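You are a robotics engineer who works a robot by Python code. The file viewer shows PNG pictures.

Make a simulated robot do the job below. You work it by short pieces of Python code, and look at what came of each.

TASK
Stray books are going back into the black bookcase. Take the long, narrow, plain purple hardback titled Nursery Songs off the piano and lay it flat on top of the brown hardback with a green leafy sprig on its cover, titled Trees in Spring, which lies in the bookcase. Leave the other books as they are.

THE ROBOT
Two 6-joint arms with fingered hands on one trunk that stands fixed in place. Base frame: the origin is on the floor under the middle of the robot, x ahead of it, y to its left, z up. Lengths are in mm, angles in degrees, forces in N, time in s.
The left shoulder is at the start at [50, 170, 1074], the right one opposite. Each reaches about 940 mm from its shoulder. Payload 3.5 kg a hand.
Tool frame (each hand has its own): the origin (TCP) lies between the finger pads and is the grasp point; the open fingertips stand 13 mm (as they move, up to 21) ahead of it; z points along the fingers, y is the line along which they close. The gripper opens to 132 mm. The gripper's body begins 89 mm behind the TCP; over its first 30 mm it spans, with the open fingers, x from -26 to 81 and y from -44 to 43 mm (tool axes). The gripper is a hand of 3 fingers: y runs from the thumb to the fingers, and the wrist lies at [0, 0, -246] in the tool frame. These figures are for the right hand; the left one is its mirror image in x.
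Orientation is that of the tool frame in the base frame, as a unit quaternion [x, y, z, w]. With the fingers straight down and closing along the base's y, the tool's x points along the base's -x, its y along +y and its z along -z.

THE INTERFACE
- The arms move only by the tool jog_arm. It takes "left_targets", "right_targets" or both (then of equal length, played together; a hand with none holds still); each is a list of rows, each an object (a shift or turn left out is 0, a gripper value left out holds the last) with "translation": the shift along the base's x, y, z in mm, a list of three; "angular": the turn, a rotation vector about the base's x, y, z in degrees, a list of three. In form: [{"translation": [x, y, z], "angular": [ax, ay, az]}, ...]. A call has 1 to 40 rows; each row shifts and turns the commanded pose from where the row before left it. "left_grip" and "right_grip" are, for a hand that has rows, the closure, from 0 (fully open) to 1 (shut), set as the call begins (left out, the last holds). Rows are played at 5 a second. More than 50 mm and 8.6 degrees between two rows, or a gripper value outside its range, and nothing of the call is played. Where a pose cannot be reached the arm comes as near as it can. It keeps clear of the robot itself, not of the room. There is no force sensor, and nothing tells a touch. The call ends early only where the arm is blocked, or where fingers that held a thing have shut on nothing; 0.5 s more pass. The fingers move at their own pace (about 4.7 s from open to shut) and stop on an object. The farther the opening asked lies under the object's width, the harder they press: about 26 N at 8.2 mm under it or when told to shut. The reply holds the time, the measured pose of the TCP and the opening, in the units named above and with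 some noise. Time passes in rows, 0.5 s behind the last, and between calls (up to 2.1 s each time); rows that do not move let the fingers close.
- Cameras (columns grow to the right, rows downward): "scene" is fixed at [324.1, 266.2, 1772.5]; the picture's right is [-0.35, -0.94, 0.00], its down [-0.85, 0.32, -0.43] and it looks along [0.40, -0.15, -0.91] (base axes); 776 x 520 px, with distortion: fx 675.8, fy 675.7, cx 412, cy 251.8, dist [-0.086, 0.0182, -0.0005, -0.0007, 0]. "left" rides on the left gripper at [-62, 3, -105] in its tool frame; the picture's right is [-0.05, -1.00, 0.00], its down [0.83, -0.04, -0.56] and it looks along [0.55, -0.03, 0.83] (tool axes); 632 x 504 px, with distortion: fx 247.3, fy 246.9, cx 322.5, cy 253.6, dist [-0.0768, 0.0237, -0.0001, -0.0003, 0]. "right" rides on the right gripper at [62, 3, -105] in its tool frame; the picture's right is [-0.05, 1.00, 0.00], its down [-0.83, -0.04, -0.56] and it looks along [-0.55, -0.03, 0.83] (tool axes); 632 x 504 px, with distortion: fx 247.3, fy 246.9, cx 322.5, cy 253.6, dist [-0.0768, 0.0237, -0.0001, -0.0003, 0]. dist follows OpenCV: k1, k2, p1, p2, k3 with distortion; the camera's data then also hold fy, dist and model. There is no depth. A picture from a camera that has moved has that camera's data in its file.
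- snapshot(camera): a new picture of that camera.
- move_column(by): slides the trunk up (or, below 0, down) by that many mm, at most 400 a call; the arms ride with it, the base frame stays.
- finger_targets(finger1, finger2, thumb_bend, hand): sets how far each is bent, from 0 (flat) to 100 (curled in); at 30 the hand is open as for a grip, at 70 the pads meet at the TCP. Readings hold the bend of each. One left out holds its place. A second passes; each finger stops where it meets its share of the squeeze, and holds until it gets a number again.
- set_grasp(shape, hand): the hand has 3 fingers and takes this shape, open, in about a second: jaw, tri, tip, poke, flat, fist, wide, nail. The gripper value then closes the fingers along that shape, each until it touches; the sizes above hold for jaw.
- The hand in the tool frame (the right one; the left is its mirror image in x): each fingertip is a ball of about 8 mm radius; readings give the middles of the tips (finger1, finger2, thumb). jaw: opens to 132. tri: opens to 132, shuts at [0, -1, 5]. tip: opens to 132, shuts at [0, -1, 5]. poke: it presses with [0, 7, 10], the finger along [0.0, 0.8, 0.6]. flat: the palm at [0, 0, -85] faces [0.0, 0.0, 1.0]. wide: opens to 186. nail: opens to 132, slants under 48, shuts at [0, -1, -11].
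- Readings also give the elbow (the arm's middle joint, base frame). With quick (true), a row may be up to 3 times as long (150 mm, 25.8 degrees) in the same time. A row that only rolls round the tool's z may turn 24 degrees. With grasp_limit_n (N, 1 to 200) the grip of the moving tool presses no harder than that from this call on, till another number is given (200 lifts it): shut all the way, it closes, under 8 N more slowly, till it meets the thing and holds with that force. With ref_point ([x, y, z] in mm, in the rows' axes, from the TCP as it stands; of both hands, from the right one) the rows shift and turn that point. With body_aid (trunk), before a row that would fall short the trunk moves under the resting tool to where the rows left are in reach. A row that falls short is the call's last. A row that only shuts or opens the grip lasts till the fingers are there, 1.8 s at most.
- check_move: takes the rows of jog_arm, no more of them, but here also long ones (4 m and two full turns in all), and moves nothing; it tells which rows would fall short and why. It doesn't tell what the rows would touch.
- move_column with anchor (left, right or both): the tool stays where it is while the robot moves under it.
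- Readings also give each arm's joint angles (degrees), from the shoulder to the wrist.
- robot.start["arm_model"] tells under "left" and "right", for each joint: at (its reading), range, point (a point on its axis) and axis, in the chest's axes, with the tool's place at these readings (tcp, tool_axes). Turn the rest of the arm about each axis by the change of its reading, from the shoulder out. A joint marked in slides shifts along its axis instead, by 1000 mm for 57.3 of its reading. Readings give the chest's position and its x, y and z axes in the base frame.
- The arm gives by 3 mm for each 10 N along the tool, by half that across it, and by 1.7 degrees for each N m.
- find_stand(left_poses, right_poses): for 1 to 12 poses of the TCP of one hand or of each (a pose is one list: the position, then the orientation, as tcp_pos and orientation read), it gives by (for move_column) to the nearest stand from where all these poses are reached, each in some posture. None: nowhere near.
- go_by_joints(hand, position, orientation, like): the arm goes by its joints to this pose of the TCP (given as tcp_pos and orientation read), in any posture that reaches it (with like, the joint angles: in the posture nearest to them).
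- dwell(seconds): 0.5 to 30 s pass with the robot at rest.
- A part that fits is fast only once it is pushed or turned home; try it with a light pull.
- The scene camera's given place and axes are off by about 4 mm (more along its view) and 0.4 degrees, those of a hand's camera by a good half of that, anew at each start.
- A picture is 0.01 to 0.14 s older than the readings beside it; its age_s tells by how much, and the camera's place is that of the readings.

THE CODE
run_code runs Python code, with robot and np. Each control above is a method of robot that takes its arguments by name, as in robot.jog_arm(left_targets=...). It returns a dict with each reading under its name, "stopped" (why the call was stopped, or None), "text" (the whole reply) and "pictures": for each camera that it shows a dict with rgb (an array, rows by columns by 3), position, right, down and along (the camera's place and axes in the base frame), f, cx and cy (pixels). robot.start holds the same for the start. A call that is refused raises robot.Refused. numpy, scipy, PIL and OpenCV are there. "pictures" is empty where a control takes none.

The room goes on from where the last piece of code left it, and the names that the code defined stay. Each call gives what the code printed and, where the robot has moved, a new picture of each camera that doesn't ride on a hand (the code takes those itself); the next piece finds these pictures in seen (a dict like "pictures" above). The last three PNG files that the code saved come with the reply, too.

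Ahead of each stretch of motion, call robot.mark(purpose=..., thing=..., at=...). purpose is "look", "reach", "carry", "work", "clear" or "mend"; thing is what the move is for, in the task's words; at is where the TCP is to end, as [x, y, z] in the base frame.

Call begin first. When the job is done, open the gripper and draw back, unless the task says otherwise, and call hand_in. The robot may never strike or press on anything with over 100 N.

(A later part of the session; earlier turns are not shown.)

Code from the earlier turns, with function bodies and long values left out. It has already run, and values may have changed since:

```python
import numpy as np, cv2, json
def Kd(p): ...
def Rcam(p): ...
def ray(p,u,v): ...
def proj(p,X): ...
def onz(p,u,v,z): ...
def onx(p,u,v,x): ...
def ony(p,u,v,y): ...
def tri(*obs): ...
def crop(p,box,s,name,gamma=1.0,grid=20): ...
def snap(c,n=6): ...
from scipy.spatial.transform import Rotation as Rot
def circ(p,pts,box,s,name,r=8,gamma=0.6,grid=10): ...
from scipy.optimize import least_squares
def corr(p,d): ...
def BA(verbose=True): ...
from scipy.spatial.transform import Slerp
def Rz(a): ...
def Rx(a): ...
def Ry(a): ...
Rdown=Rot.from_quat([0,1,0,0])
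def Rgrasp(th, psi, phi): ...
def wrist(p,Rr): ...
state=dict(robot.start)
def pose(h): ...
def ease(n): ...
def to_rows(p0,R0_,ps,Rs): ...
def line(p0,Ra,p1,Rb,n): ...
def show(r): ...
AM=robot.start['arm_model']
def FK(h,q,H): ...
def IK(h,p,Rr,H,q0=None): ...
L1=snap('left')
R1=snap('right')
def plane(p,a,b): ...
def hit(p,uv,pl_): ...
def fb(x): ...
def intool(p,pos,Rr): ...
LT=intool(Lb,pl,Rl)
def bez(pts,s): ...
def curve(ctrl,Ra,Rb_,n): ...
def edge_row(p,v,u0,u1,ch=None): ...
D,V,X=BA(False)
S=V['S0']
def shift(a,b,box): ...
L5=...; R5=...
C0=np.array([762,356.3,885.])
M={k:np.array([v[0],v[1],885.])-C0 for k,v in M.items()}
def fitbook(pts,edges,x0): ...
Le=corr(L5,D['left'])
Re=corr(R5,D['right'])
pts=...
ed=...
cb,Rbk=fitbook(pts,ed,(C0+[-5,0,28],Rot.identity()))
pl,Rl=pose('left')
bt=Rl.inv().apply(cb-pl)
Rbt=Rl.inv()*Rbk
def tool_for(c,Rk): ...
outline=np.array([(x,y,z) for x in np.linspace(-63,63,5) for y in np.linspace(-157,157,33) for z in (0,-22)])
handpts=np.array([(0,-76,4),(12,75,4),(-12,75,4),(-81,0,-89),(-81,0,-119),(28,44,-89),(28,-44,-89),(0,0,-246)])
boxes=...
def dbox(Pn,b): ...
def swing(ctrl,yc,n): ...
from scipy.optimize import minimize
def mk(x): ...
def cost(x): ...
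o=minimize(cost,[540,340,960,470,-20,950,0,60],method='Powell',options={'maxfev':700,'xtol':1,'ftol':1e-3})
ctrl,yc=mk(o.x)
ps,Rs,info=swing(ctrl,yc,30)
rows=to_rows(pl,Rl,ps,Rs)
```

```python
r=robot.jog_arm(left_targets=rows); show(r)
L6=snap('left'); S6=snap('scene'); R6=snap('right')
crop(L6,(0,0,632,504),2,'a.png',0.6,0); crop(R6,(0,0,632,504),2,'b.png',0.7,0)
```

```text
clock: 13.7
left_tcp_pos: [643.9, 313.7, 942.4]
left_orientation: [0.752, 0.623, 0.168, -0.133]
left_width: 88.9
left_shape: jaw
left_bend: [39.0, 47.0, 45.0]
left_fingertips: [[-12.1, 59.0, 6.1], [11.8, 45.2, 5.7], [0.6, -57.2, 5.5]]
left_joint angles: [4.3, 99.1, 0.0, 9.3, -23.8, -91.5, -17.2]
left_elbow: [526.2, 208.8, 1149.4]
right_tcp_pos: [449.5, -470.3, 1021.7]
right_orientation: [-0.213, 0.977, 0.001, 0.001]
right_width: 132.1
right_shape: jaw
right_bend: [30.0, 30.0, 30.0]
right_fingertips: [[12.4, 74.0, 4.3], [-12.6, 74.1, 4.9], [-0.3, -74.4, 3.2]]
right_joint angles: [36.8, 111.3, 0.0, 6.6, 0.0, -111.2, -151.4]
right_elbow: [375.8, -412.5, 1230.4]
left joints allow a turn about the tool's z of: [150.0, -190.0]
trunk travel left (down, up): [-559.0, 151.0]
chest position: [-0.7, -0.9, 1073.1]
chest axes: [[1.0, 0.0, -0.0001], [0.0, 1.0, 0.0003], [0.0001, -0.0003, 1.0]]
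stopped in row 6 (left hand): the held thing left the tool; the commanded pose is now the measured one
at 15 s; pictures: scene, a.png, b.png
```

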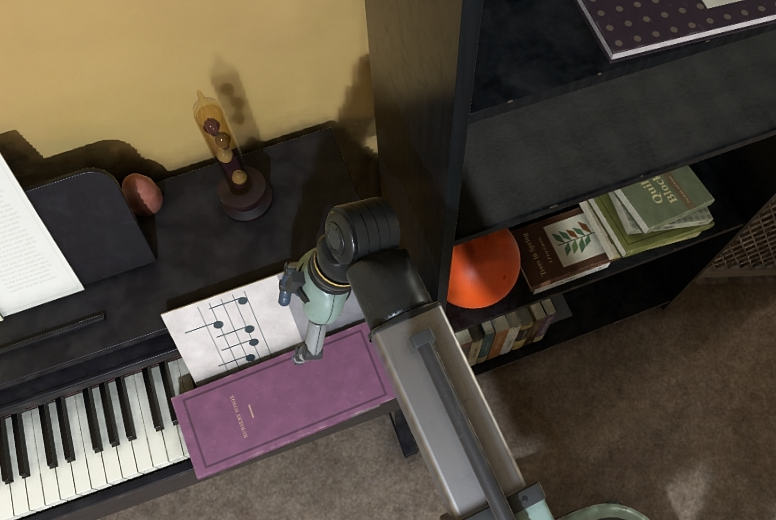

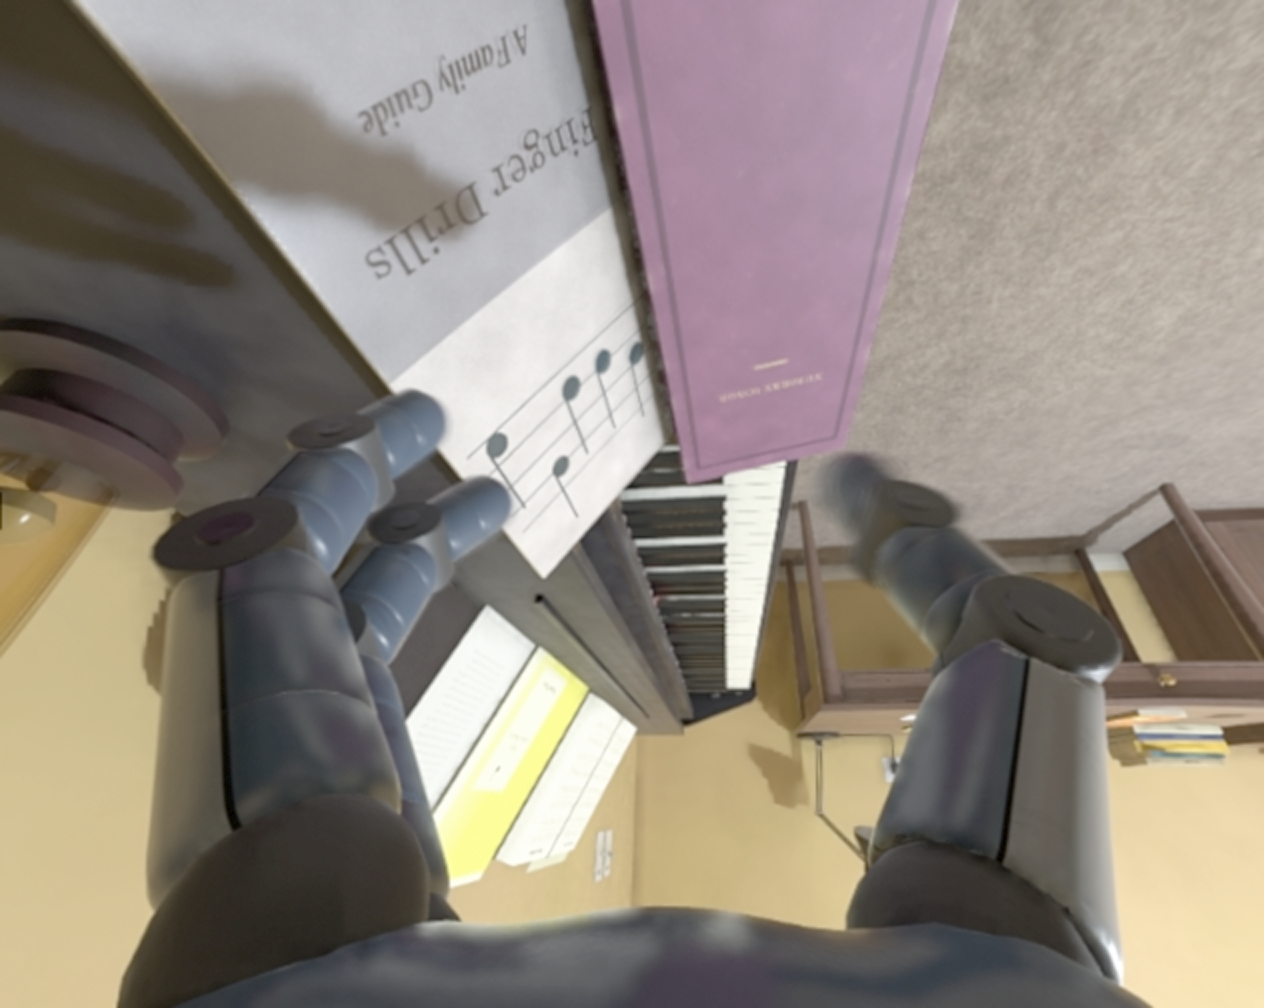

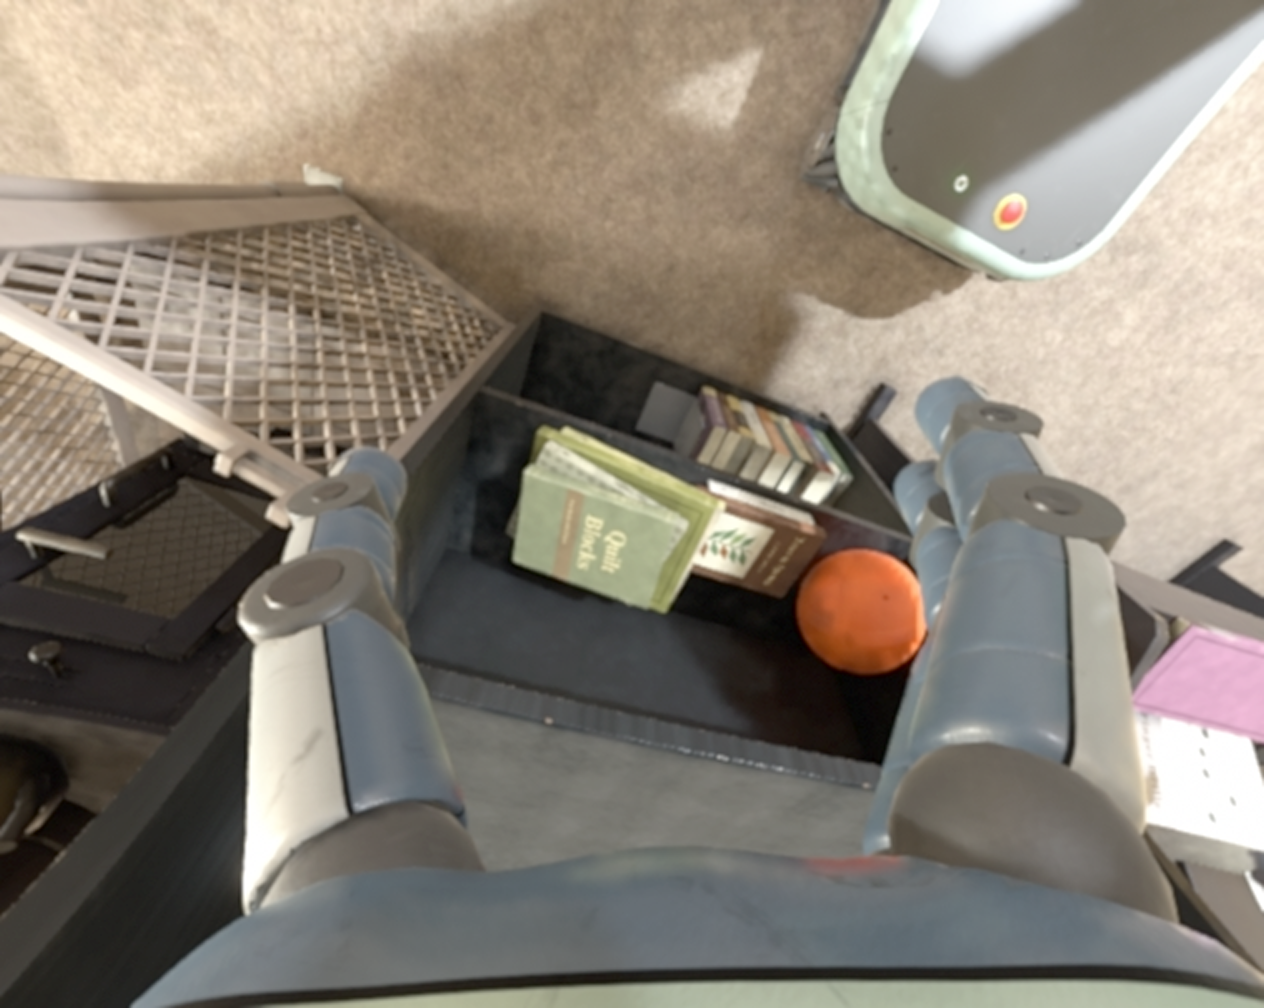

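```python
L7=snap('left'); S7=snap('scene'); R7=snap('right')
crop(L7,(0,0,632,504),2,'a.png',0.7,20); crop(S7,(140,250,440,500),5,'b.png',0.6,20); crop(R7,(530,270,632,470),7,'c.png',1.0,10)
```

```text
at 18 s; pictures: a.png, b.png, c.png
```

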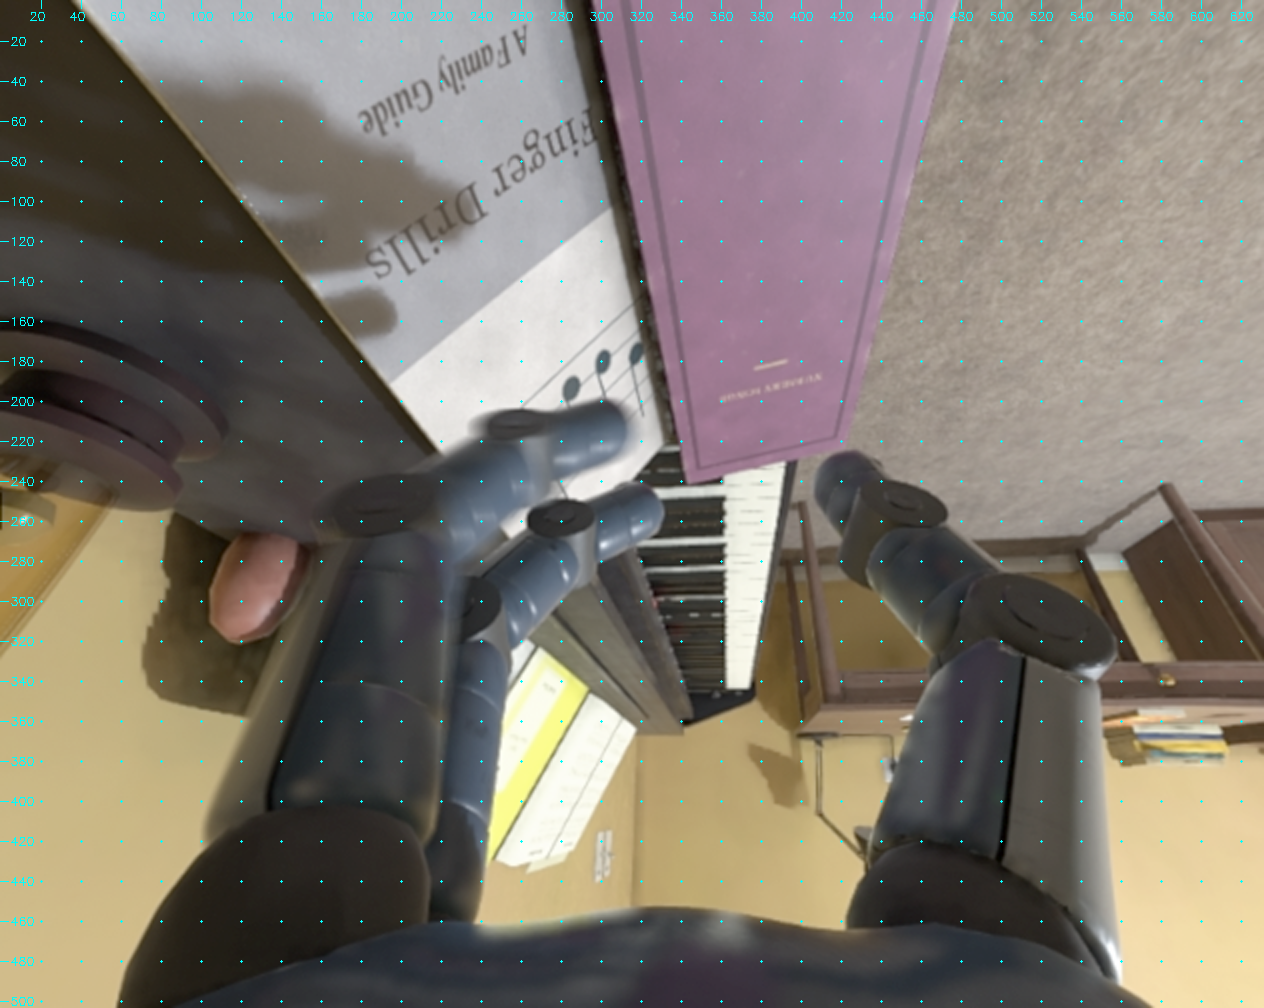

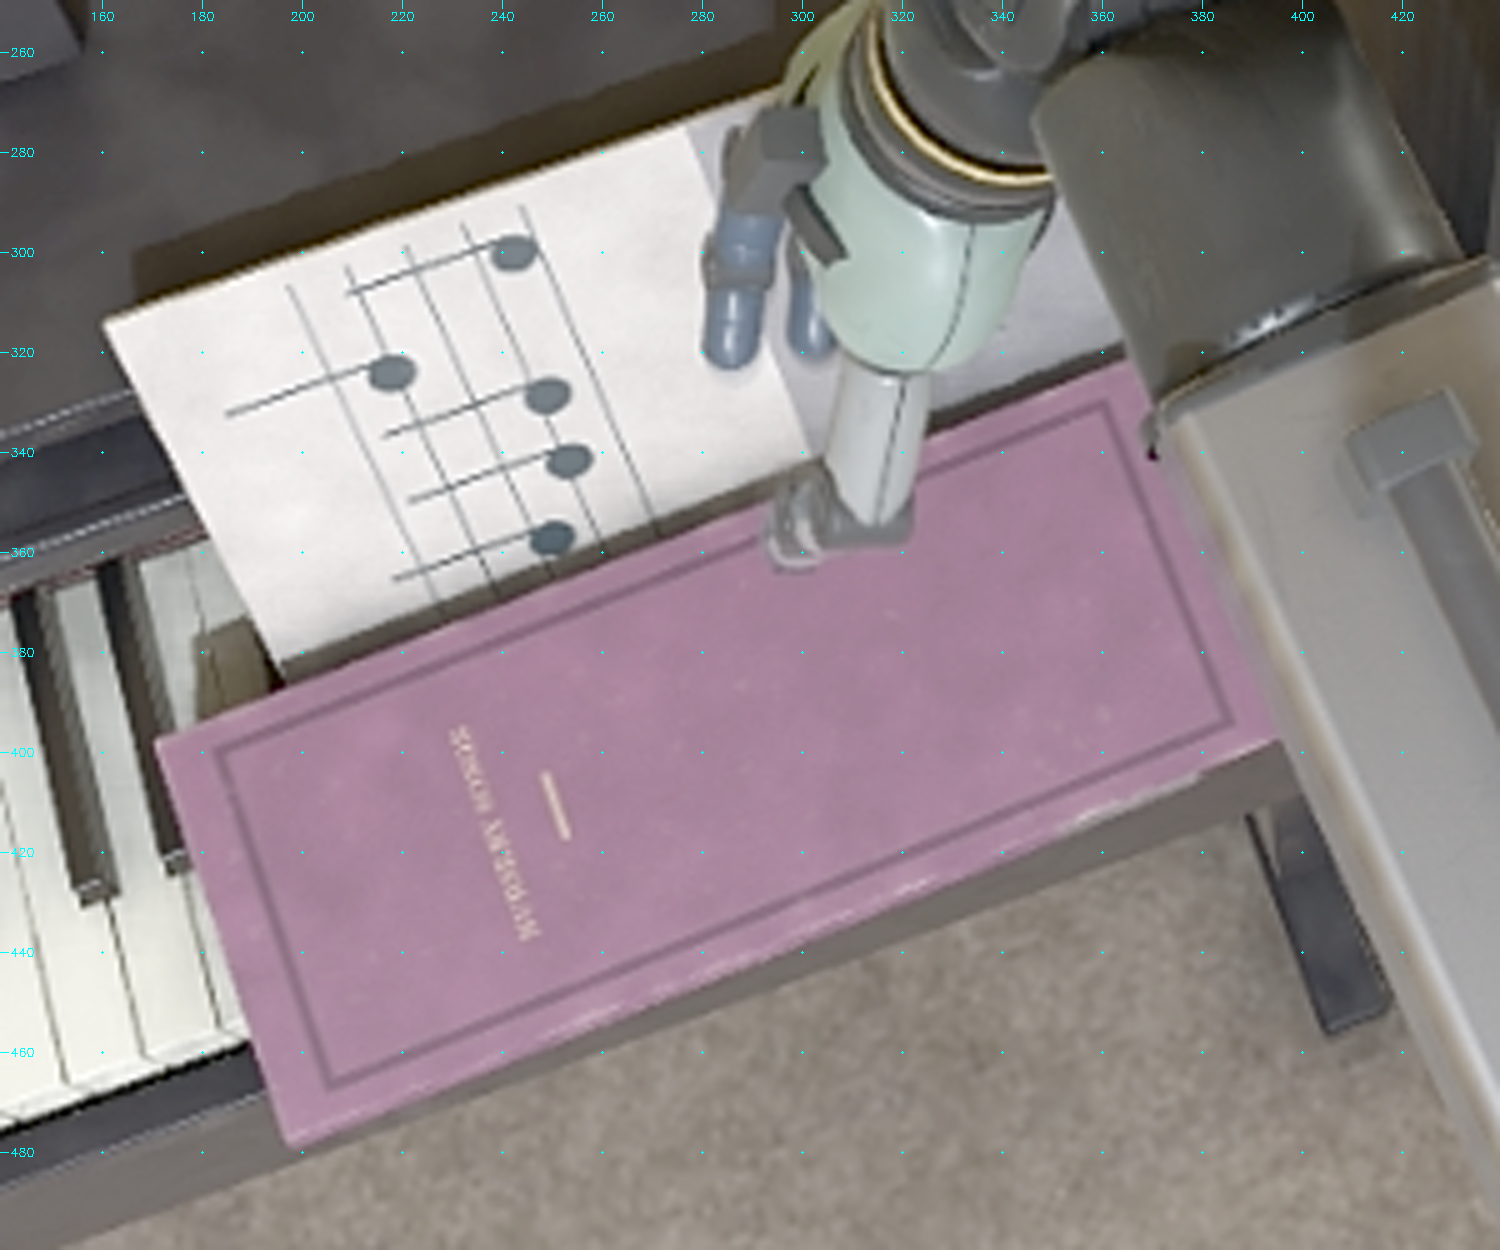

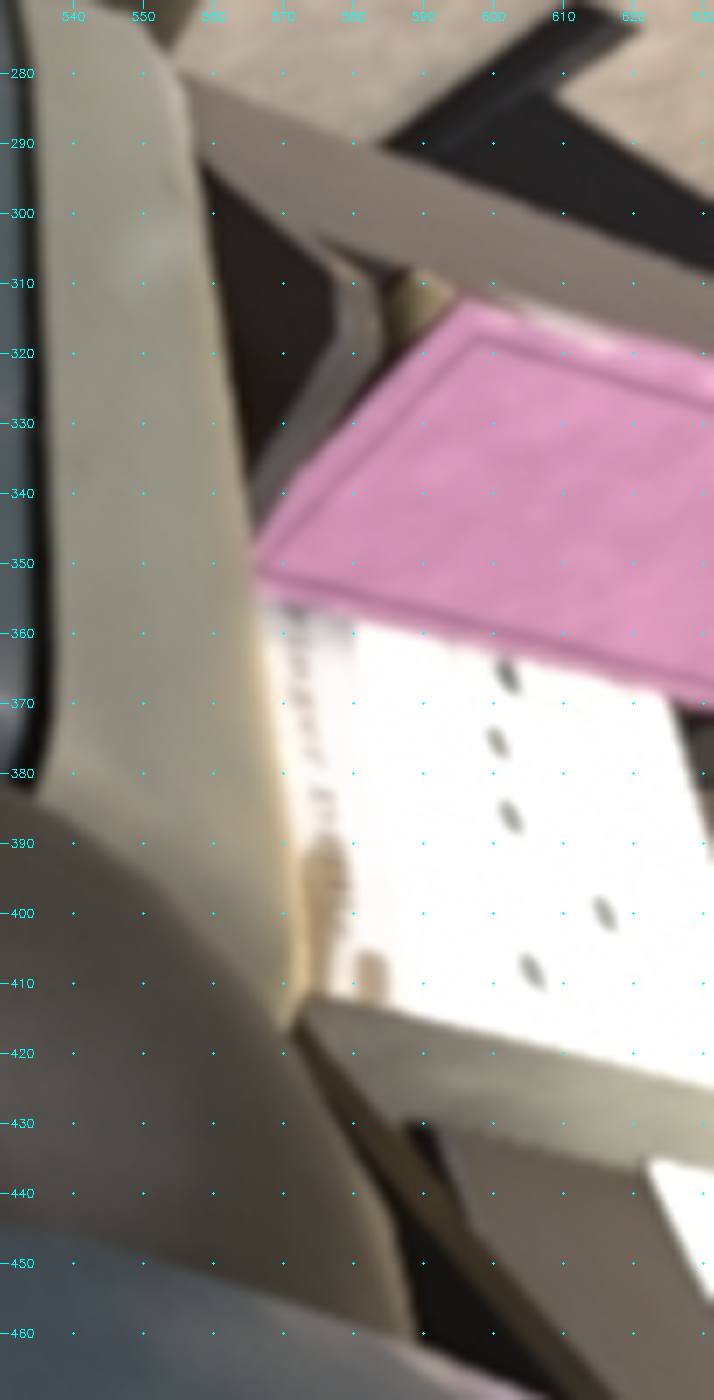

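```python
crop(L6,(220,150,440,300),6,'a.png',0.9,10)
Lf=corr(L6,D['left']); Rf=corr(R7,D['right'])
M['fBR']=onz(S,331,207.5,885)-C0; M['fFR']=onz(S,353,266.7,885)-C0; print(M['fBR'],M['fFR'])
pts=[(S,'bar1',(248.6,404)),(S,'bar2',(252.9,417.3)),(S,'fFL',(205.8,467)),(S,'fBL',(183.2,399.7)),(S,'cBL',(170.5,397.8)),(S,'fBR',(360.4,330.2)),(S,'fFR',(385.8,393.5)),
 (Lf,'bar1',(376.5,183.5)),(Lf,'bar2',(393.5,180)),(Lf,'fFL',(418,217)),(Lf,'fBL',(348,233.3)),(Lf,'cBL',(343,241.3)),(Rf,'fFR',(598,317.5)),(Rf,'fBR',(567,351))]
cb,Rbk=fitbook(pts,[],(np.array([630,350,800.]),Ry(-15)))
print(cb.round(1),np.degrees(Rbk.as_rotvec()).round(2))
for k in ['cFL','cFR','cBL','cBR']: print(k,(cb+Rbk.apply(M[k])).round(1),(cb+Rbk.apply(M[k]+[0,0,-21])).round(1))
G={}
for n,a,b,c in [('cornerBL',(160,314),(272,289),None),('n1',(242.3,300.2),(248.3,222),(605.5,408.3)),('n2',(218,324),(280,232.7),(615.8,400)),('n3',(249,328.5),(285.3,193.6),(602.5,386.3)),('n4',(253.3,341.7),(301,180.2),(600.5,375.7)),('n5',(250,357.3),(318,175.7),(602,366)),('bandB',(276.5,274.5),(194.5,191),None)]:
    G[n]=tri((S,*a),(Lf,*b),*([(Rf,*c)] if c else [])); print(n,G[n])
A=np.array([g[0] for g in G.values()]); gm=A.mean(0); gn=np.linalg.svd(A-gm)[2][2]; gn*=np.sign(gn[2]); print(gm,gn,np.degrees(np.arccos(gn[2])))
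```

```text
[  54.06553756 -140.23347515    0.        ] [ -48.85765445 -140.32112967   -0.        ]
res [ 0.1  0.3  0.3  0.1 -0.3 -0.  -0.2 -0.3 -0.4  0.1  0.1 -0.3 -0.1  0.5  0.3 -0.6  0.2 -0.9 -1.   0.5  0.2  0.3  0.4 -0.1  0.1  0.7 -0.6  0.8]
[591.7 371.5 784.5] [ -0.92 -10.99   1.7 ]
cFL [529.7 526.3 770.4] [533.7 526.  749.8]
cFR [538.2 213.3 776.2] [542.2 213.  755.6]
cBL [648.7 530.1 793.5] [652.7 529.8 772.9]
cBR [657.6 216.9 799.4] [661.6 216.6 778.8]
cornerBL (array([738.7, 493.4, 886.1]), [1.0, 1.0])
n1 (array([726.6, 381. , 867.7]), [0.6, 0.5, 0.4])
n2 (array([712. , 426.2, 847.8]), [0.8, 0.6, 0.9])
n3 (array([697.6, 387.8, 828.3]), [0.5, 0.4, 0.5])
n4 (array([683.4, 389.7, 808.2]), [0.5, 0.6, 0.5])
n5 (array([668.5, 403.4, 787.8]), [1.0, 0.5, 0.9])
bandB (array([739.2, 322.6, 885.8]), [0.6, 0.6])
[709.42857143 400.58571429 844.52857143] [-0.81185277 -0.00348739  0.58385179] 54.27808414071588
at 18 s; pictures: a.png
```

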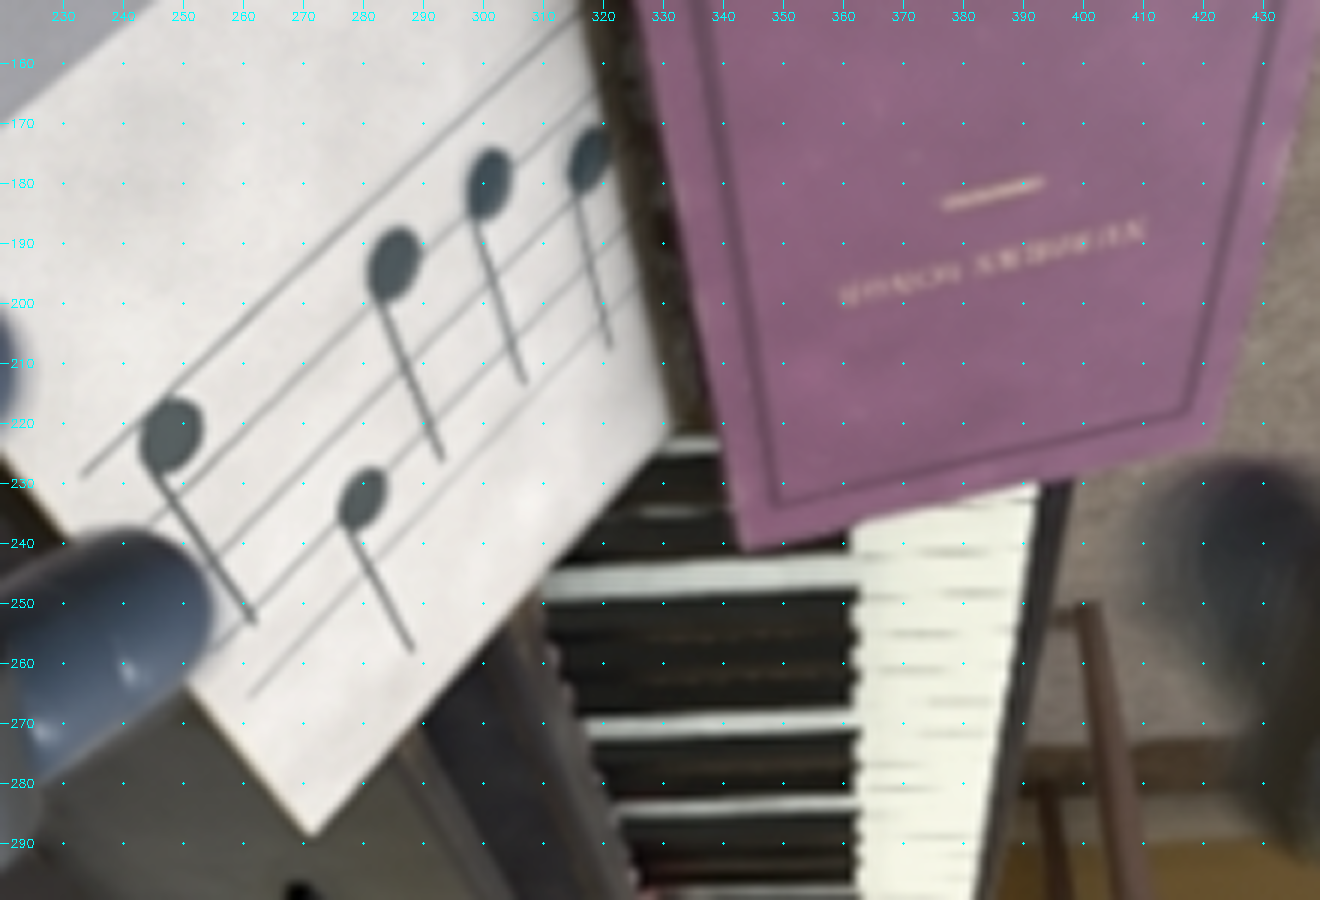

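```python
crop(R5,(562,390,612,430),20,'a.png',0.7,10)
crop(L1,(340,0,460,200),5,'b.png',0.5,10)
crop(R1,(540,265,632,400),8,'c.png',0.8,10)
```

```text
at 18 s; pictures: a.png, b.png, c.png
```

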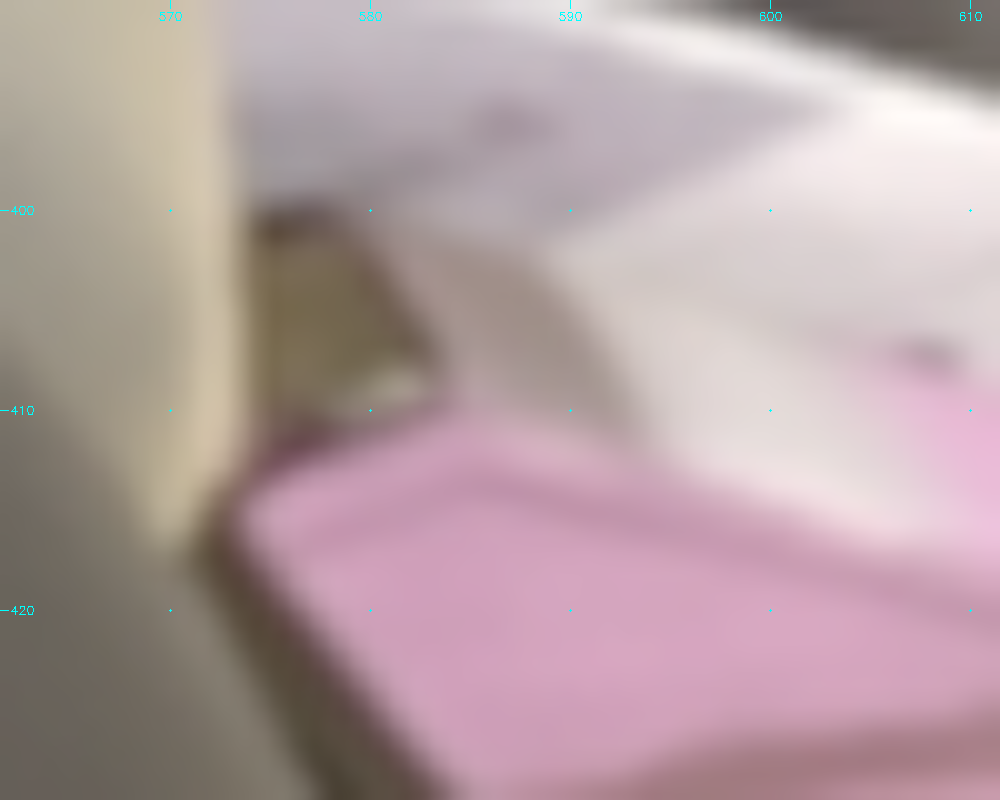

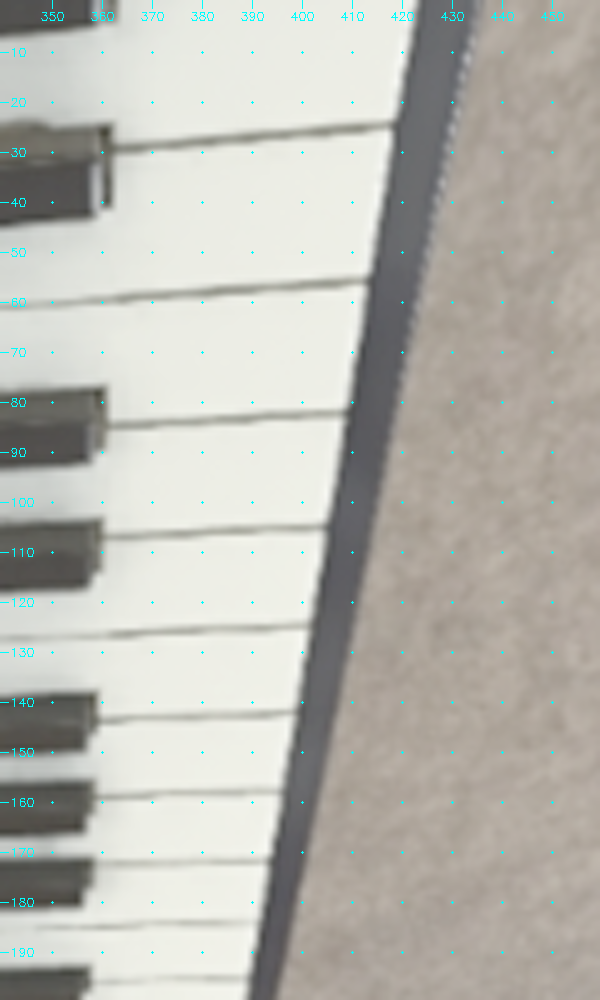

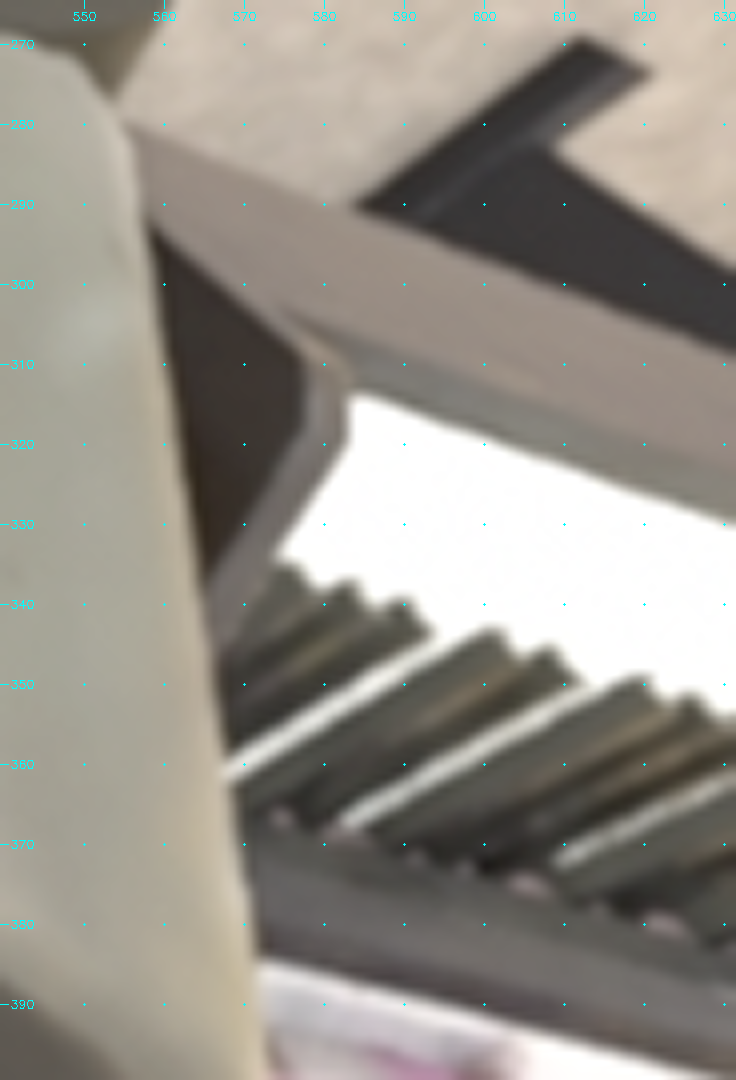

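```python
Lb,Rb,L,Lc=V['L1'],V['R1'],V['L0'],V['L2']
def yline(*obs):
    A=[];b=[]
    for p,u,v in obs:
        o,w=ray(p,u,v); n=np.array([w[2],-w[0]]); n/=np.linalg.norm(n); A.append(n); b.append(n@o[[0,2]])
    A=np.array(A);b=np.array(b); x=np.linalg.lstsq(A,b,rcond=None)[0]; return x.round(1),(A@x-b).round(1)
print('slip top front',yline((S,405,390.3),(S,345,413),(S,189,468.5),(Lb,435,0),(Lb,415.5,100),(Rb,581,306),(Rb,630,324),(L,430,143),(Lc,626,0)))
print('white top front',yline((S,378,386),(S,333,402),(Lb,422.5,0),(Lb,406,100),(Lc,597,0)))
print('black top front',yline((S,340,361),(S,158,426),(Lb,357.5,37),(Lb,357,88),(Rb,601,346.5),(Lc,515,66)))
print('slip bottom',onx(Rb,584,290.5,555),'white keys foot',onx(Rb,600,319,569))
print('piano top front edge',yline((S,146,334),(S,0,383),(Lb,284,256),(Lc,367,310),(Lf,292,272)))
print('side cheek',tri((S,406,377.5),(Rb,583,318),(L,443,145)),tri((S,419.5,373),(Rb,577.5,316)))
```

```text
slip top front (array([552.1, 737.1]), array([-0.3, -1. ,  0.7,  0.4, -0.5, -0.6, -0.6,  2.8, -1.4]))
white top front (array([569. , 745.5]), array([ 1.8,  2.4, -3.7, -4.4,  4.7]))
black top front (array([621.5, 770.9]), array([ 0.1, -0.4,  0.3,  0.2, -0. , -0.2]))
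slip bottom [555.         422.99985762 603.70409798] white keys foot [569.         332.15698408 730.93089261]
piano top front edge (array([724.9, 860.7]), array([ 3.5,  4.6,  1.8, -1.5, -8.7]))
side cheek (array([559.7, 192.4, 779.1]), [0.7, 0.4, 0.5]) (array([559. , 171.7, 780.1]), [0.2, 0.2])
at 18 s; pictures: none, as the robot has not moved
```

```python
T=19.0
nb=Rbk.apply([0,0,1]); ex=np.cross([0,1,0],nb); ex/=np.linalg.norm(ex)
piv=cb+Rbk.apply([62.6,120,0])
Rd=Rot.from_rotvec(nb*np.radians(-10))
cb2=piv+Rd.apply(cb-piv)-8*ex; Rbk2=Rd*Rbk
beta=45
zt=np.array([np.cos(np.radians(beta)),np.sin(np.radians(beta)),0]); yt=np.array([0,0,1.])
Rpb=Rot.from_matrix(np.array([np.cross(yt,zt),yt,zt]).T)   # tool in book frame
tipb=np.array([-19,-40,-T/2]); ppb=tipb-9*zt
pP=cb2+Rbk2.apply(ppb); RP=Rbk2*Rpb
print('book after slide',cb2.round(1),'com',(cb2+Rbk2.apply([1,0,-T/2])).round(1),'thumb tip',(cb2+Rbk2.apply(tipb+[0,0,-18])).round(1),'TCP',pP.round(1),'wrist',wrist(pP,RP).round(1))
q0=np.array(state['right_joint angles'])
for g in ([-50,55,0,9,0,48,0],[-50,55,0,9,160,-48,0],[-50,55,0,9,-160,-48,0]):
    q=IK('right',pP,RP,1073,g); cT=np.array([709,-183,600.5]); pT=cT+Rz(-90).apply(ppb); RT=Rz(-90)*Rpb
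    print(q.round(1),IK('right',pT,RT,1073,q).round(1))
print(q0)
# left hand on the book
RLb=Ry(-3)*Rz(-90)*Rdown
for xo in (-2.5,-1,0):
  for dz in (-3,-5,-7):
    pLb=np.array([xo,85,dz]); pL=cb+Rbk.apply(pLb); RL=Rbk*RLb
    tt=pL+RL.apply([[-12,74.6,4.5],[12,74.6,4.5],[0,-75.5,4]])
    print(xo,dz,Rbk.inv().apply(tt-cb).round(1).tolist(),((tt[:2]-gm)@gn-8).round(1))
print(IK('left',pL,RL,1073,state['left_joint angles']).round(1))
```

```text
book after slide [564.  383.6 779. ] com [566.8 383.3 769.8] thumb tip [545.  346.4 747.8] TCP [534.5 341.2 764.1] wrist [340.7 193.9 728.4]
[-51.4  53.4   0.    9.2  19.4  46.8 -22.8] [-23.   44.6  -0.   14.8  74.   74.8 -42.5]
[ -51.4   53.4   -0.     9.2  199.4  -46.8 -202.8] [ -23.1   44.6    0.    14.8  254.   -74.8 -222.5]
[ -51.4   53.4   -0.     9.2 -160.6  -46.8  157.2] [ -23.1   44.6   -0.    14.8 -106.   -74.8  137.5]
[  36.8  111.3    0.     6.6    0.  -111.2 -151.4]
-2.5 -3 [[72.2, 73.0, -3.6], [72.2, 97.0, -3.6], [-77.7, 85.0, -10.9]] [1.1 1.3]
-2.5 -5 [[72.2, 73.0, -5.6], [72.2, 97.0, -5.6], [-77.7, 85.0, -12.9]] [-0.3 -0.1]
-2.5 -7 [[72.2, 73.0, -7.6], [72.2, 97.0, -7.6], [-77.7, 85.0, -14.9]] [-1.8 -1.6]
-1 -3 [[73.7, 73.0, -3.6], [73.7, 97.0, -3.6], [-76.2, 85.0, -10.9]] [0.1 0.3]
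-1 -5 [[73.7, 73.0, -5.6], [73.7, 97.0, -5.6], [-76.2, 85.0, -12.9]] [-1.4 -1.2]
-1 -7 [[73.7, 73.0, -7.6], [73.7, 97.0, -7.6], [-76.2, 85.0, -14.9]] [-2.8 -2.6]
0 -3 [[74.7, 73.0, -3.6], [74.7, 97.0, -3.6], [-75.2, 85.0, -10.9]] [-0.6 -0.4]
0 -5 [[74.7, 73.0, -5.6], [74.7, 97.0, -5.6], [-75.2, 85.0, -12.9]] [-2.  -1.8]
0 -7 [[74.7, 73.0, -7.6], [74.7, 97.0, -7.6], [-75.2, 85.0, -14.9]] [-3.5 -3.3]
[ 31.   84.    0.    8.3   8.1 -72.5 -30.9]
at 18 s; pictures: none, as the robot has not moved
```

```python
H=1073.1
zP=RP.apply([0,0,1]); pPre=pP-45*zP
qPre=IK('right',pPre,RP,H,[-51,53,0,9,19,47,-23]); print(qPre.round(1))
pr,Rr_=pose('right'); q0=IK('right',pr,Rr_,H,state['right_joint angles']); print(q0.round(1))
rhand=np.array([(0,-60,13),(12,60,13),(-12,60,13),(81,0,-89),(81,0,-119),(20,70,-45),(-20,70,-45),(0,-70,-45),(0,0,-246)])
obs_={'case':((672,-620,0),(960,103,1900)),'pianoF':((552,168,600),(975,1500,782)),'book':((528,210,745),(660,530,800)),'trunk':((-200,-260,0),(150,260,1000))}
def jpath(x,n):
    c1=q0+(qPre-q0)/3; c2=q0+2*(qPre-q0)/3
    sc=np.array([1,1,0,.2,1,1,1])
    c1=c1+sc*np.insert(x[:6],2,0); c2=c2+sc*np.insert(x[6:],2,0)
    qs=[bez([q0,c1,c2,qPre],s) for s in ease(n)]; F=[FK('right',q,H) for q in qs]
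    return np.array(qs),[f[0] for f in F],[f[1] for f in F]
rng=np.array(AM['right']['range'])
def resid(x):
    qs,ps,Rs=jpath(x,16); r=[]
    r+=list(np.diff(np.array([pr]+ps),axis=0).ravel()*0.25)
    r+=[0.8*np.degrees((b*a.inv()).magnitude()) for a,b in zip([Rr_]+Rs[:-1],Rs)]
    for i,(p,Rr) in enumerate(zip(ps,Rs)):
        Pn=p+Rr.apply(rhand)
        r+=[max(0,(70 if k=='case' else 50 if i<12 else 10)-dbox(Pn,b)) for k,b in obs_.items()]
    r+=list(20*np.maximum(0,1-qs[:,3]))+list(3*np.maximum(0,42-qs[:,1]))+list(3*np.maximum(0,-113-qs[:,5]))
    r+=list(0.12*x)
    return r
o=least_squares(resid,np.zeros(12),max_nfev=25,diff_step=None); print(o.x.round(0))
qs,ps,Rs=jpath(o.x,30)
for q,p,Rr in zip(qs,ps,Rs): print(q.round(0),p.round(0),[round(dbox(p+Rr.apply(rhand),b)) for b in obs_.values()])
rr=to_rows(pr,Rr_,ps,Rs)
print(max(np.linalg.norm(r['translation']) for r in rr),max(np.linalg.norm(r['angular']) for r in rr))
print(robot.check_move(right_targets=rr)['text'])
```

```text
[-52.9  50.2  -0.    7.4  20.3  50.2 -22.8]
[  37.   111.2    0.     6.7    0.2 -111.2 -151.5]
[ 2. -1. -5. -0. -3.  1. -2.  0. -8. -0. -1.  1.]
[  37.  111.    0.    7.    0. -111. -151.] [ 454. -469. 1019.] [189, 629, 658, 305]
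[  35.  110.    0.    7.    1. -108. -149.] [ 467. -464. 1011.] [178, 619, 649, 312]
[  33.  108.    0.    7.    1. -105. -146.] [ 490. -454.  998.] [158, 601, 633, 324]
[  30.  106.    0.    6.    2.  -99. -141.] [ 520. -438.  980.] [128, 577, 610, 343]
[  27.  104.    0.    6.    2.  -94. -136.] [ 554. -415.  960.] [96, 548, 583, 361]
[  24.  102.    0.    6.    3.  -88. -131.] [ 587. -389.  942.] [64, 517, 553, 367]
[  20.   99.    0.    6.    4.  -81. -126.] [ 617. -360.  925.] [35, 484, 521, 375]
[  17.   97.    0.    6.    5.  -75. -121.] [ 645. -327.  908.] [9, 449, 486, 387]
[  13.   94.    0.    6.    5.  -69. -116.] [ 669. -292.  893.] [0, 411, 448, 399]
[  10.   92.    0.    6.    6.  -63. -111.] [ 691. -254.  880.] [0, 371, 411, 413]
[   6.   90.   -0.    6.    7.  -57. -106.] [ 709. -215.  867.] [0, 330, 371, 427]
[   2.   88.   -0.    6.    8.  -51. -101.] [ 724. -173.  855.] [0, 287, 329, 428]
[ -1.  85.  -0.   6.   8. -45. -96.] [ 734. -131.  845.] [0, 244, 287, 425]
[ -5.  83.  -0.   6.   9. -38. -91.] [741. -89. 835.] [0, 200, 246, 420]
[ -8.  81.  -0.   6.  10. -32. -87.] [744. -47. 827.] [0, 158, 206, 414]
[-12.  78.  -0.   6.  11. -26. -82.] [742.  -5. 819.] [0, 117, 167, 405]
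[-15.  76.  -0.   6.  12. -19. -77.] [737.  36. 812.] [0, 79, 129, 393]
[-19.  74.  -0.   6.  12. -13. -72.] [729.  75. 806.] [0, 48, 94, 379]
[-22.  71.  -0.   6.  13.  -7. -67.] [717. 113. 800.] [0, 36, 64, 363]
[-26.  69.  -0.   6.  14.  -0. -62.] [701. 148. 794.] [1, 18, 44, 345]
[-29.  67.  -0.   6.  15.   6. -57.] [683. 180. 789.] [20, 0, 25, 326]
[-33.  64.  -0.   7.  16.  12. -52.] [662. 209. 785.] [56, 0, 0, 304]
[-36.  62.  -0.   7.  16.  19. -47.] [639. 236. 780.] [94, 0, 6, 281]
[-40.  60.  -0.   7.  17.  25. -42.] [614. 259. 776.] [131, 0, 22, 257]
[-43.  57.  -0.   7.  18.  31. -37.] [587. 278. 771.] [167, 0, 21, 233]
[-46.  55.  -0.   7.  19.  38. -33.] [558. 294. 767.] [202, 0, 21, 207]
[-49.  53.  -0.   7.  19.  43. -28.] [533. 305. 763.] [232, 0, 20, 185]
[-51.  51.  -0.   7.  20.  47. -25.] [514. 311. 760.] [251, 16, 24, 168]
[-52.  51.  -0.   7.  20.  49. -23.] [503. 313. 758.] [262, 27, 28, 159]
[-53.  50.  -0.   7.  20.  50. -23.] [499. 314. 758.] [266, 31, 30, 155]
45.719542641925315 6.37250323250681
right hand would fall short: row 24, 25, 26, 27, 28, 29, 30 (row 24: the arm would meet the robot's body; short by 12.0 mm and 2.0 degrees; the last pose is in reach with the trunk moved by -200.0 mm; with body_aid the robot looks for a place from which the rows are in reach)
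right fingertips at the last pose, as now bent (base frame): [[482.0, 328.0, 829.0], [496.0, 309.0, 832.0], [517.0, 316.0, 684.0]]
at 19 s; pictures: scene
```

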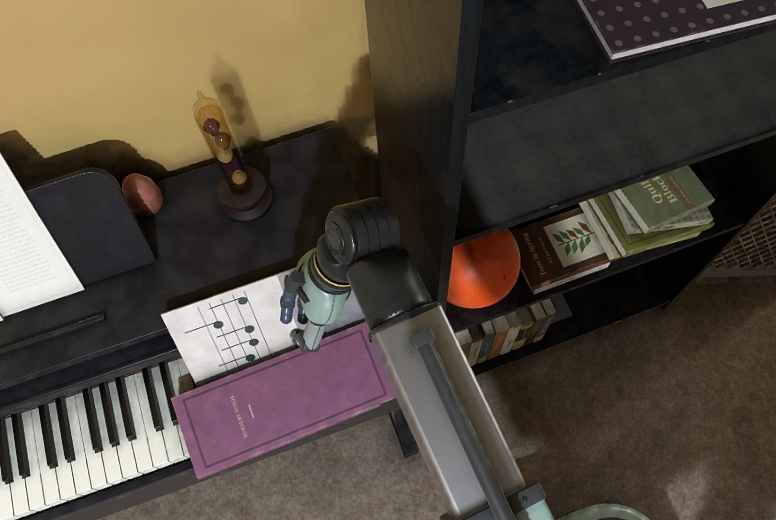

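```python
def jrows(h,qa,qb,n,Hh):
    F=[FK(h,np.array(qa)+(np.array(qb)-np.array(qa))*s,Hh) for s in np.linspace(0,1,n+1)]
    return to_rows(F[0][0],F[0][1],[f[0] for f in F[1:]],[f[1] for f in F[1:]])
for j2 in (45,55,62,68,74,82):
    qa=np.array([-10,j2,0,5,0,-50,-100.]); qb=qa.copy(); qb[0]=-78
    t=robot.check_move(right_targets=jrows('right',q0,qa,6,H)+jrows('right',qa,qb,34,H))['text'].split('\n')[0]
    import re
    m=re.search(r'\(row (\d+): ([^;]*)',t); print(j2,(-10-2*(int(m.group(1))-6),m.group(2)) if m else t)
print(robot.find_stand(right_poses=[list(pP)+list(RP.as_quat()),list(pPre)+list(RP.as_quat()),list(pT)+list(RT.as_quat())],left_poses=[list(pL)+list(RL.as_quat())]*3)['text'])
for Hh in (923,873,823):
    print(Hh,[IK('right',p,Rr,Hh,[-51,53,0,9,19,47,-23]).round(0).tolist() for p,Rr in ((pPre,RP),(pP,RP),(pT,RT))],IK('left',pL,RL,Hh,state['left_joint angles']).round(0))
```

```text
45 (-10, "the arm would meet the robot's body")
55 (-24, "the arm would meet the robot's body")
62 (-44, "the arm would meet the robot's body")
68 (-56, "the arm would meet the robot's body")
74 (-70, "the arm would meet the robot's body")
82 (-54, 'the arm would meet the other arm')
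by: -200.0
923 [[-53.0, 64.0, -0.0, 3.0, 26.0, 37.0, -31.0], [-51.0, 67.0, -0.0, 5.0, 26.0, 34.0, -31.0], [-23.0, 55.0, -0.0, 9.0, 77.0, 72.0, -53.0]] [ 31.  99.  -0.   9.   8. -88. -29.]
873 [[-53.0, 70.0, -0.0, 2.0, 30.0, 32.0, -36.0], [-51.0, 73.0, -0.0, 4.0, 30.0, 29.0, -36.0], [-23.0, 59.0, -0.0, 8.0, 78.0, 71.0, -57.0]] [ 31. 104.  -0.   9.   8. -92. -28.]
823 [[-53.0, 76.0, -0.0, 1.0, 36.0, 27.0, -43.0], [-51.0, 78.0, -0.0, 3.0, 36.0, 24.0, -43.0], [-23.0, 64.0, 0.0, 6.0, 80.0, 70.0, -62.0]] [ 31. 109.   0.  10.   8. -97. -28.]
at 19 s; pictures: scene
```

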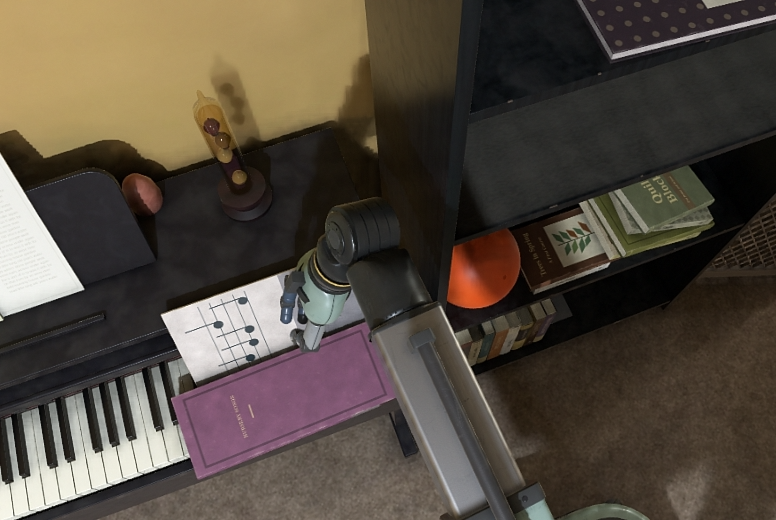

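```python
print('f2 closed: tip',onx(LT,316,255,12).round(1),'dj',onx(LT,280,258,3).round(1),'mj',onx(LT,228,303,2.5).round(1))
print('f1 closed: tip',onx(LT,296,217,-12).round(1),'dj',onx(LT,258,211,-21).round(1),'mj',onx(LT,195,254,-21.5).round(1))
print('thumb half: tip',onx(LT,424,241,0).round(1),'dj',onx(LT,451,251,-10).round(1),'mj',onx(LT,520,310,-10.5).round(1))
for z in (0,250,450,600): print('sofa',z,[onz(L,*a,z).round(0)[:2] for a in [(560,235),(517,270),(600,240),(555,340)]])
print('base',tri((L,399,215.5),(Rb,505.5,106)))
def pinch_in_book(lat,lon,beta,alpha):
    b,a=np.radians(beta),np.radians(alpha)
    h=np.array([np.cos(b),-np.sin(b),0]); z=h*np.cos(a)+np.array([0,0,np.sin(a)]); y=-h*np.sin(a)+np.array([0,0,np.cos(a)])
    Rr=Rot.from_matrix(np.array([np.cross(y,z),y,z]).T)
    th=np.array([-lat,lon,-T-8]); p=th-Rr.apply([0,-(T/2+8)/np.cos(a),9]); return p,Rr
H2=545.
pb1,Rb1=pinch_in_book(46,120,25,0); p1=cb+Rbk.apply(pb1); R1_=Rbk*Rb1
piv=cb+Rbk.apply([62.6,-150,0]); Rd=Rot.from_rotvec(nb*np.radians(7)); cb2=piv+Rd.apply(cb-piv); Rbk2=Rd*Rbk
pb2,Rb2=pinch_in_book(26,40,50,10); p2=cb2+Rbk2.apply(pb2); R2_=Rbk2*Rb2
print('thumb1',(cb+Rbk.apply([-46,120,-27])).round(1),'com2',(cb2+Rbk2.apply([1,0,-T/2])).round(1),'thumb2',(cb2+Rbk2.apply([-26,40,-27])).round(1),'cFR',(cb2+Rbk2.apply(M['cFR'])).round(1))
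q=np.array([55,110,0,5,-70,-90,-90.])
test=[('pre1',p1-50*R1_.apply([0,0,1]),R1_),('p1',p1,R1_),('p2',p2,R2_)]
for n,c,yaw in [('lift',(565,300,860),4),('pass',(565,60,875),0),('pass2',(570,-60,875),8),('turn',(610,-160,830),45),('over',(690,-178,740),90),('place',(709,-178,600.5),90),('re',(664,-178,600.5),90)]:
    test.append((n,np.array(c)+Rz(yaw).apply(pb2),Rz(yaw)*Rb2))
pl,Rl=pose('left'); q=IK('left',pl,Rl,H,state['left_joint angles']); print(q.round(0))
sl=Slerp([0,1],Rot.concatenate([Rl,R1_])); up=np.array([*test[0][1][:2],942.])
for s in np.linspace(0.2,1,5): q=IK('left',pl+(up-pl)*s,sl(s),H,q); print(round(s,1),q.round(0))
for Hh in (950,850,730): q=IK('left',up,R1_,Hh,q); print(Hh,q.round(0))
QL={}
for n,p,Rr in test: q=IK('left',p,Rr,H2,q); QL[n]=q; print(n,p.round(0),wrist(p,Rr).round(0),q.round(1))
```

```text
f2 closed: tip [12.   4.3  6.4] dj [  3.   20.6 -10.4] mj [  2.5  35.  -40.3]
f1 closed: tip [-12.   14.3   1.9] dj [-21.   28.  -12.7] mj [-21.5  39.3 -44.7]
thumb half: tip [  0.  -51.2   5.7] dj [-10.  -51.5 -18.8] mj [-10.5 -59.1 -52.1]
sofa 0 [array([   25., -1019.]), array([-235., -884.]), array([    5., -1284.]), array([ -921., -1580.])]
sofa 250 [array([ 150., -722.]), array([ -55., -616.]), array([ 135., -931.]), array([ -595., -1165.])]
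sofa 450 [array([ 251., -484.]), array([  90., -401.]), array([ 239., -649.]), array([-334., -832.])]
sofa 600 [array([ 326., -306.]), array([ 198., -240.]), array([ 316., -437.]), array([-138., -582.])]
base (array([205.7,  48. , 262.2]), [0.1, 0.1])
thumb1 [548.3 489.7 747. ] com2 [577.2 362.3 772.2] thumb2 [548.5 397.4 748.3] cFR [540.3 198.6 776.8]
[  4.  99.  -0.   9. -24. -92. -17.]
0.2 [ 15. 100.  -0.   4.  -8. -73. -28.]
0.4 [ 30.  97.  -0.   0.  20. -58. -50.]
0.6 [ 46.  88.   0.  -0.  57. -58. -83.]
0.8 [  57.   78.    0.    2.   84.  -73. -105.]
1.0 [  63.   70.    0.    6.  101.  -91. -114.]
950 [  63.   84.    0.    4.  101.  -88. -100.]
850 [ 63.  95.   0.   4. 100. -86. -89.]
730 [ 63. 109.   0.   6.  99. -84. -76.]
pre1 [492. 513. 754.] [270. 610. 709.] [ 63.5 108.3  -0.    5.7  99.  -84.  -76.1]
p1 [537. 493. 763.] [315. 590. 718.] [ 57.8 109.1  -0.    6.1  97.2 -78.6 -76.1]
p2 [537. 406. 762.] [366. 565. 683.] [ 51.3 105.2   0.    6.  109.1 -89.2 -81.3]
lift [528. 347. 849.] [360. 521. 806.] [ 48.6 119.1   0.    6.7 101.  -89.1 -60.6]
pass [531. 109. 864.] [376. 295. 821.] [ 21.  128.3  -0.    1.4  86.2 -69.  -52.7]
pass2 [530. -16. 864.] [350. 146. 821.] [ -4.5 132.5   0.   -0.7  56.4 -46.1 -38.5]
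turn [ 551. -149.  819.] [ 310. -128.  776.] [-48.9 120.2  -0.    2.2 -73.1 -45.5  57.1]
over [ 641. -212.  729.] [ 455. -367.  686.] [ -53.   101.8    0.    15.3 -100.4  -90.8   77.9]
place [ 660. -212.  589.] [ 474. -367.  547.] [ -51.7   90.1    0.    15.2 -100.   -91.7   89.6]
re [ 615. -212.  589.] [ 429. -367.  547.] [ -54.8   90.1    0.    13.6 -100.   -94.7   89.1]
at 19 s; pictures: none, as the robot has not moved
```

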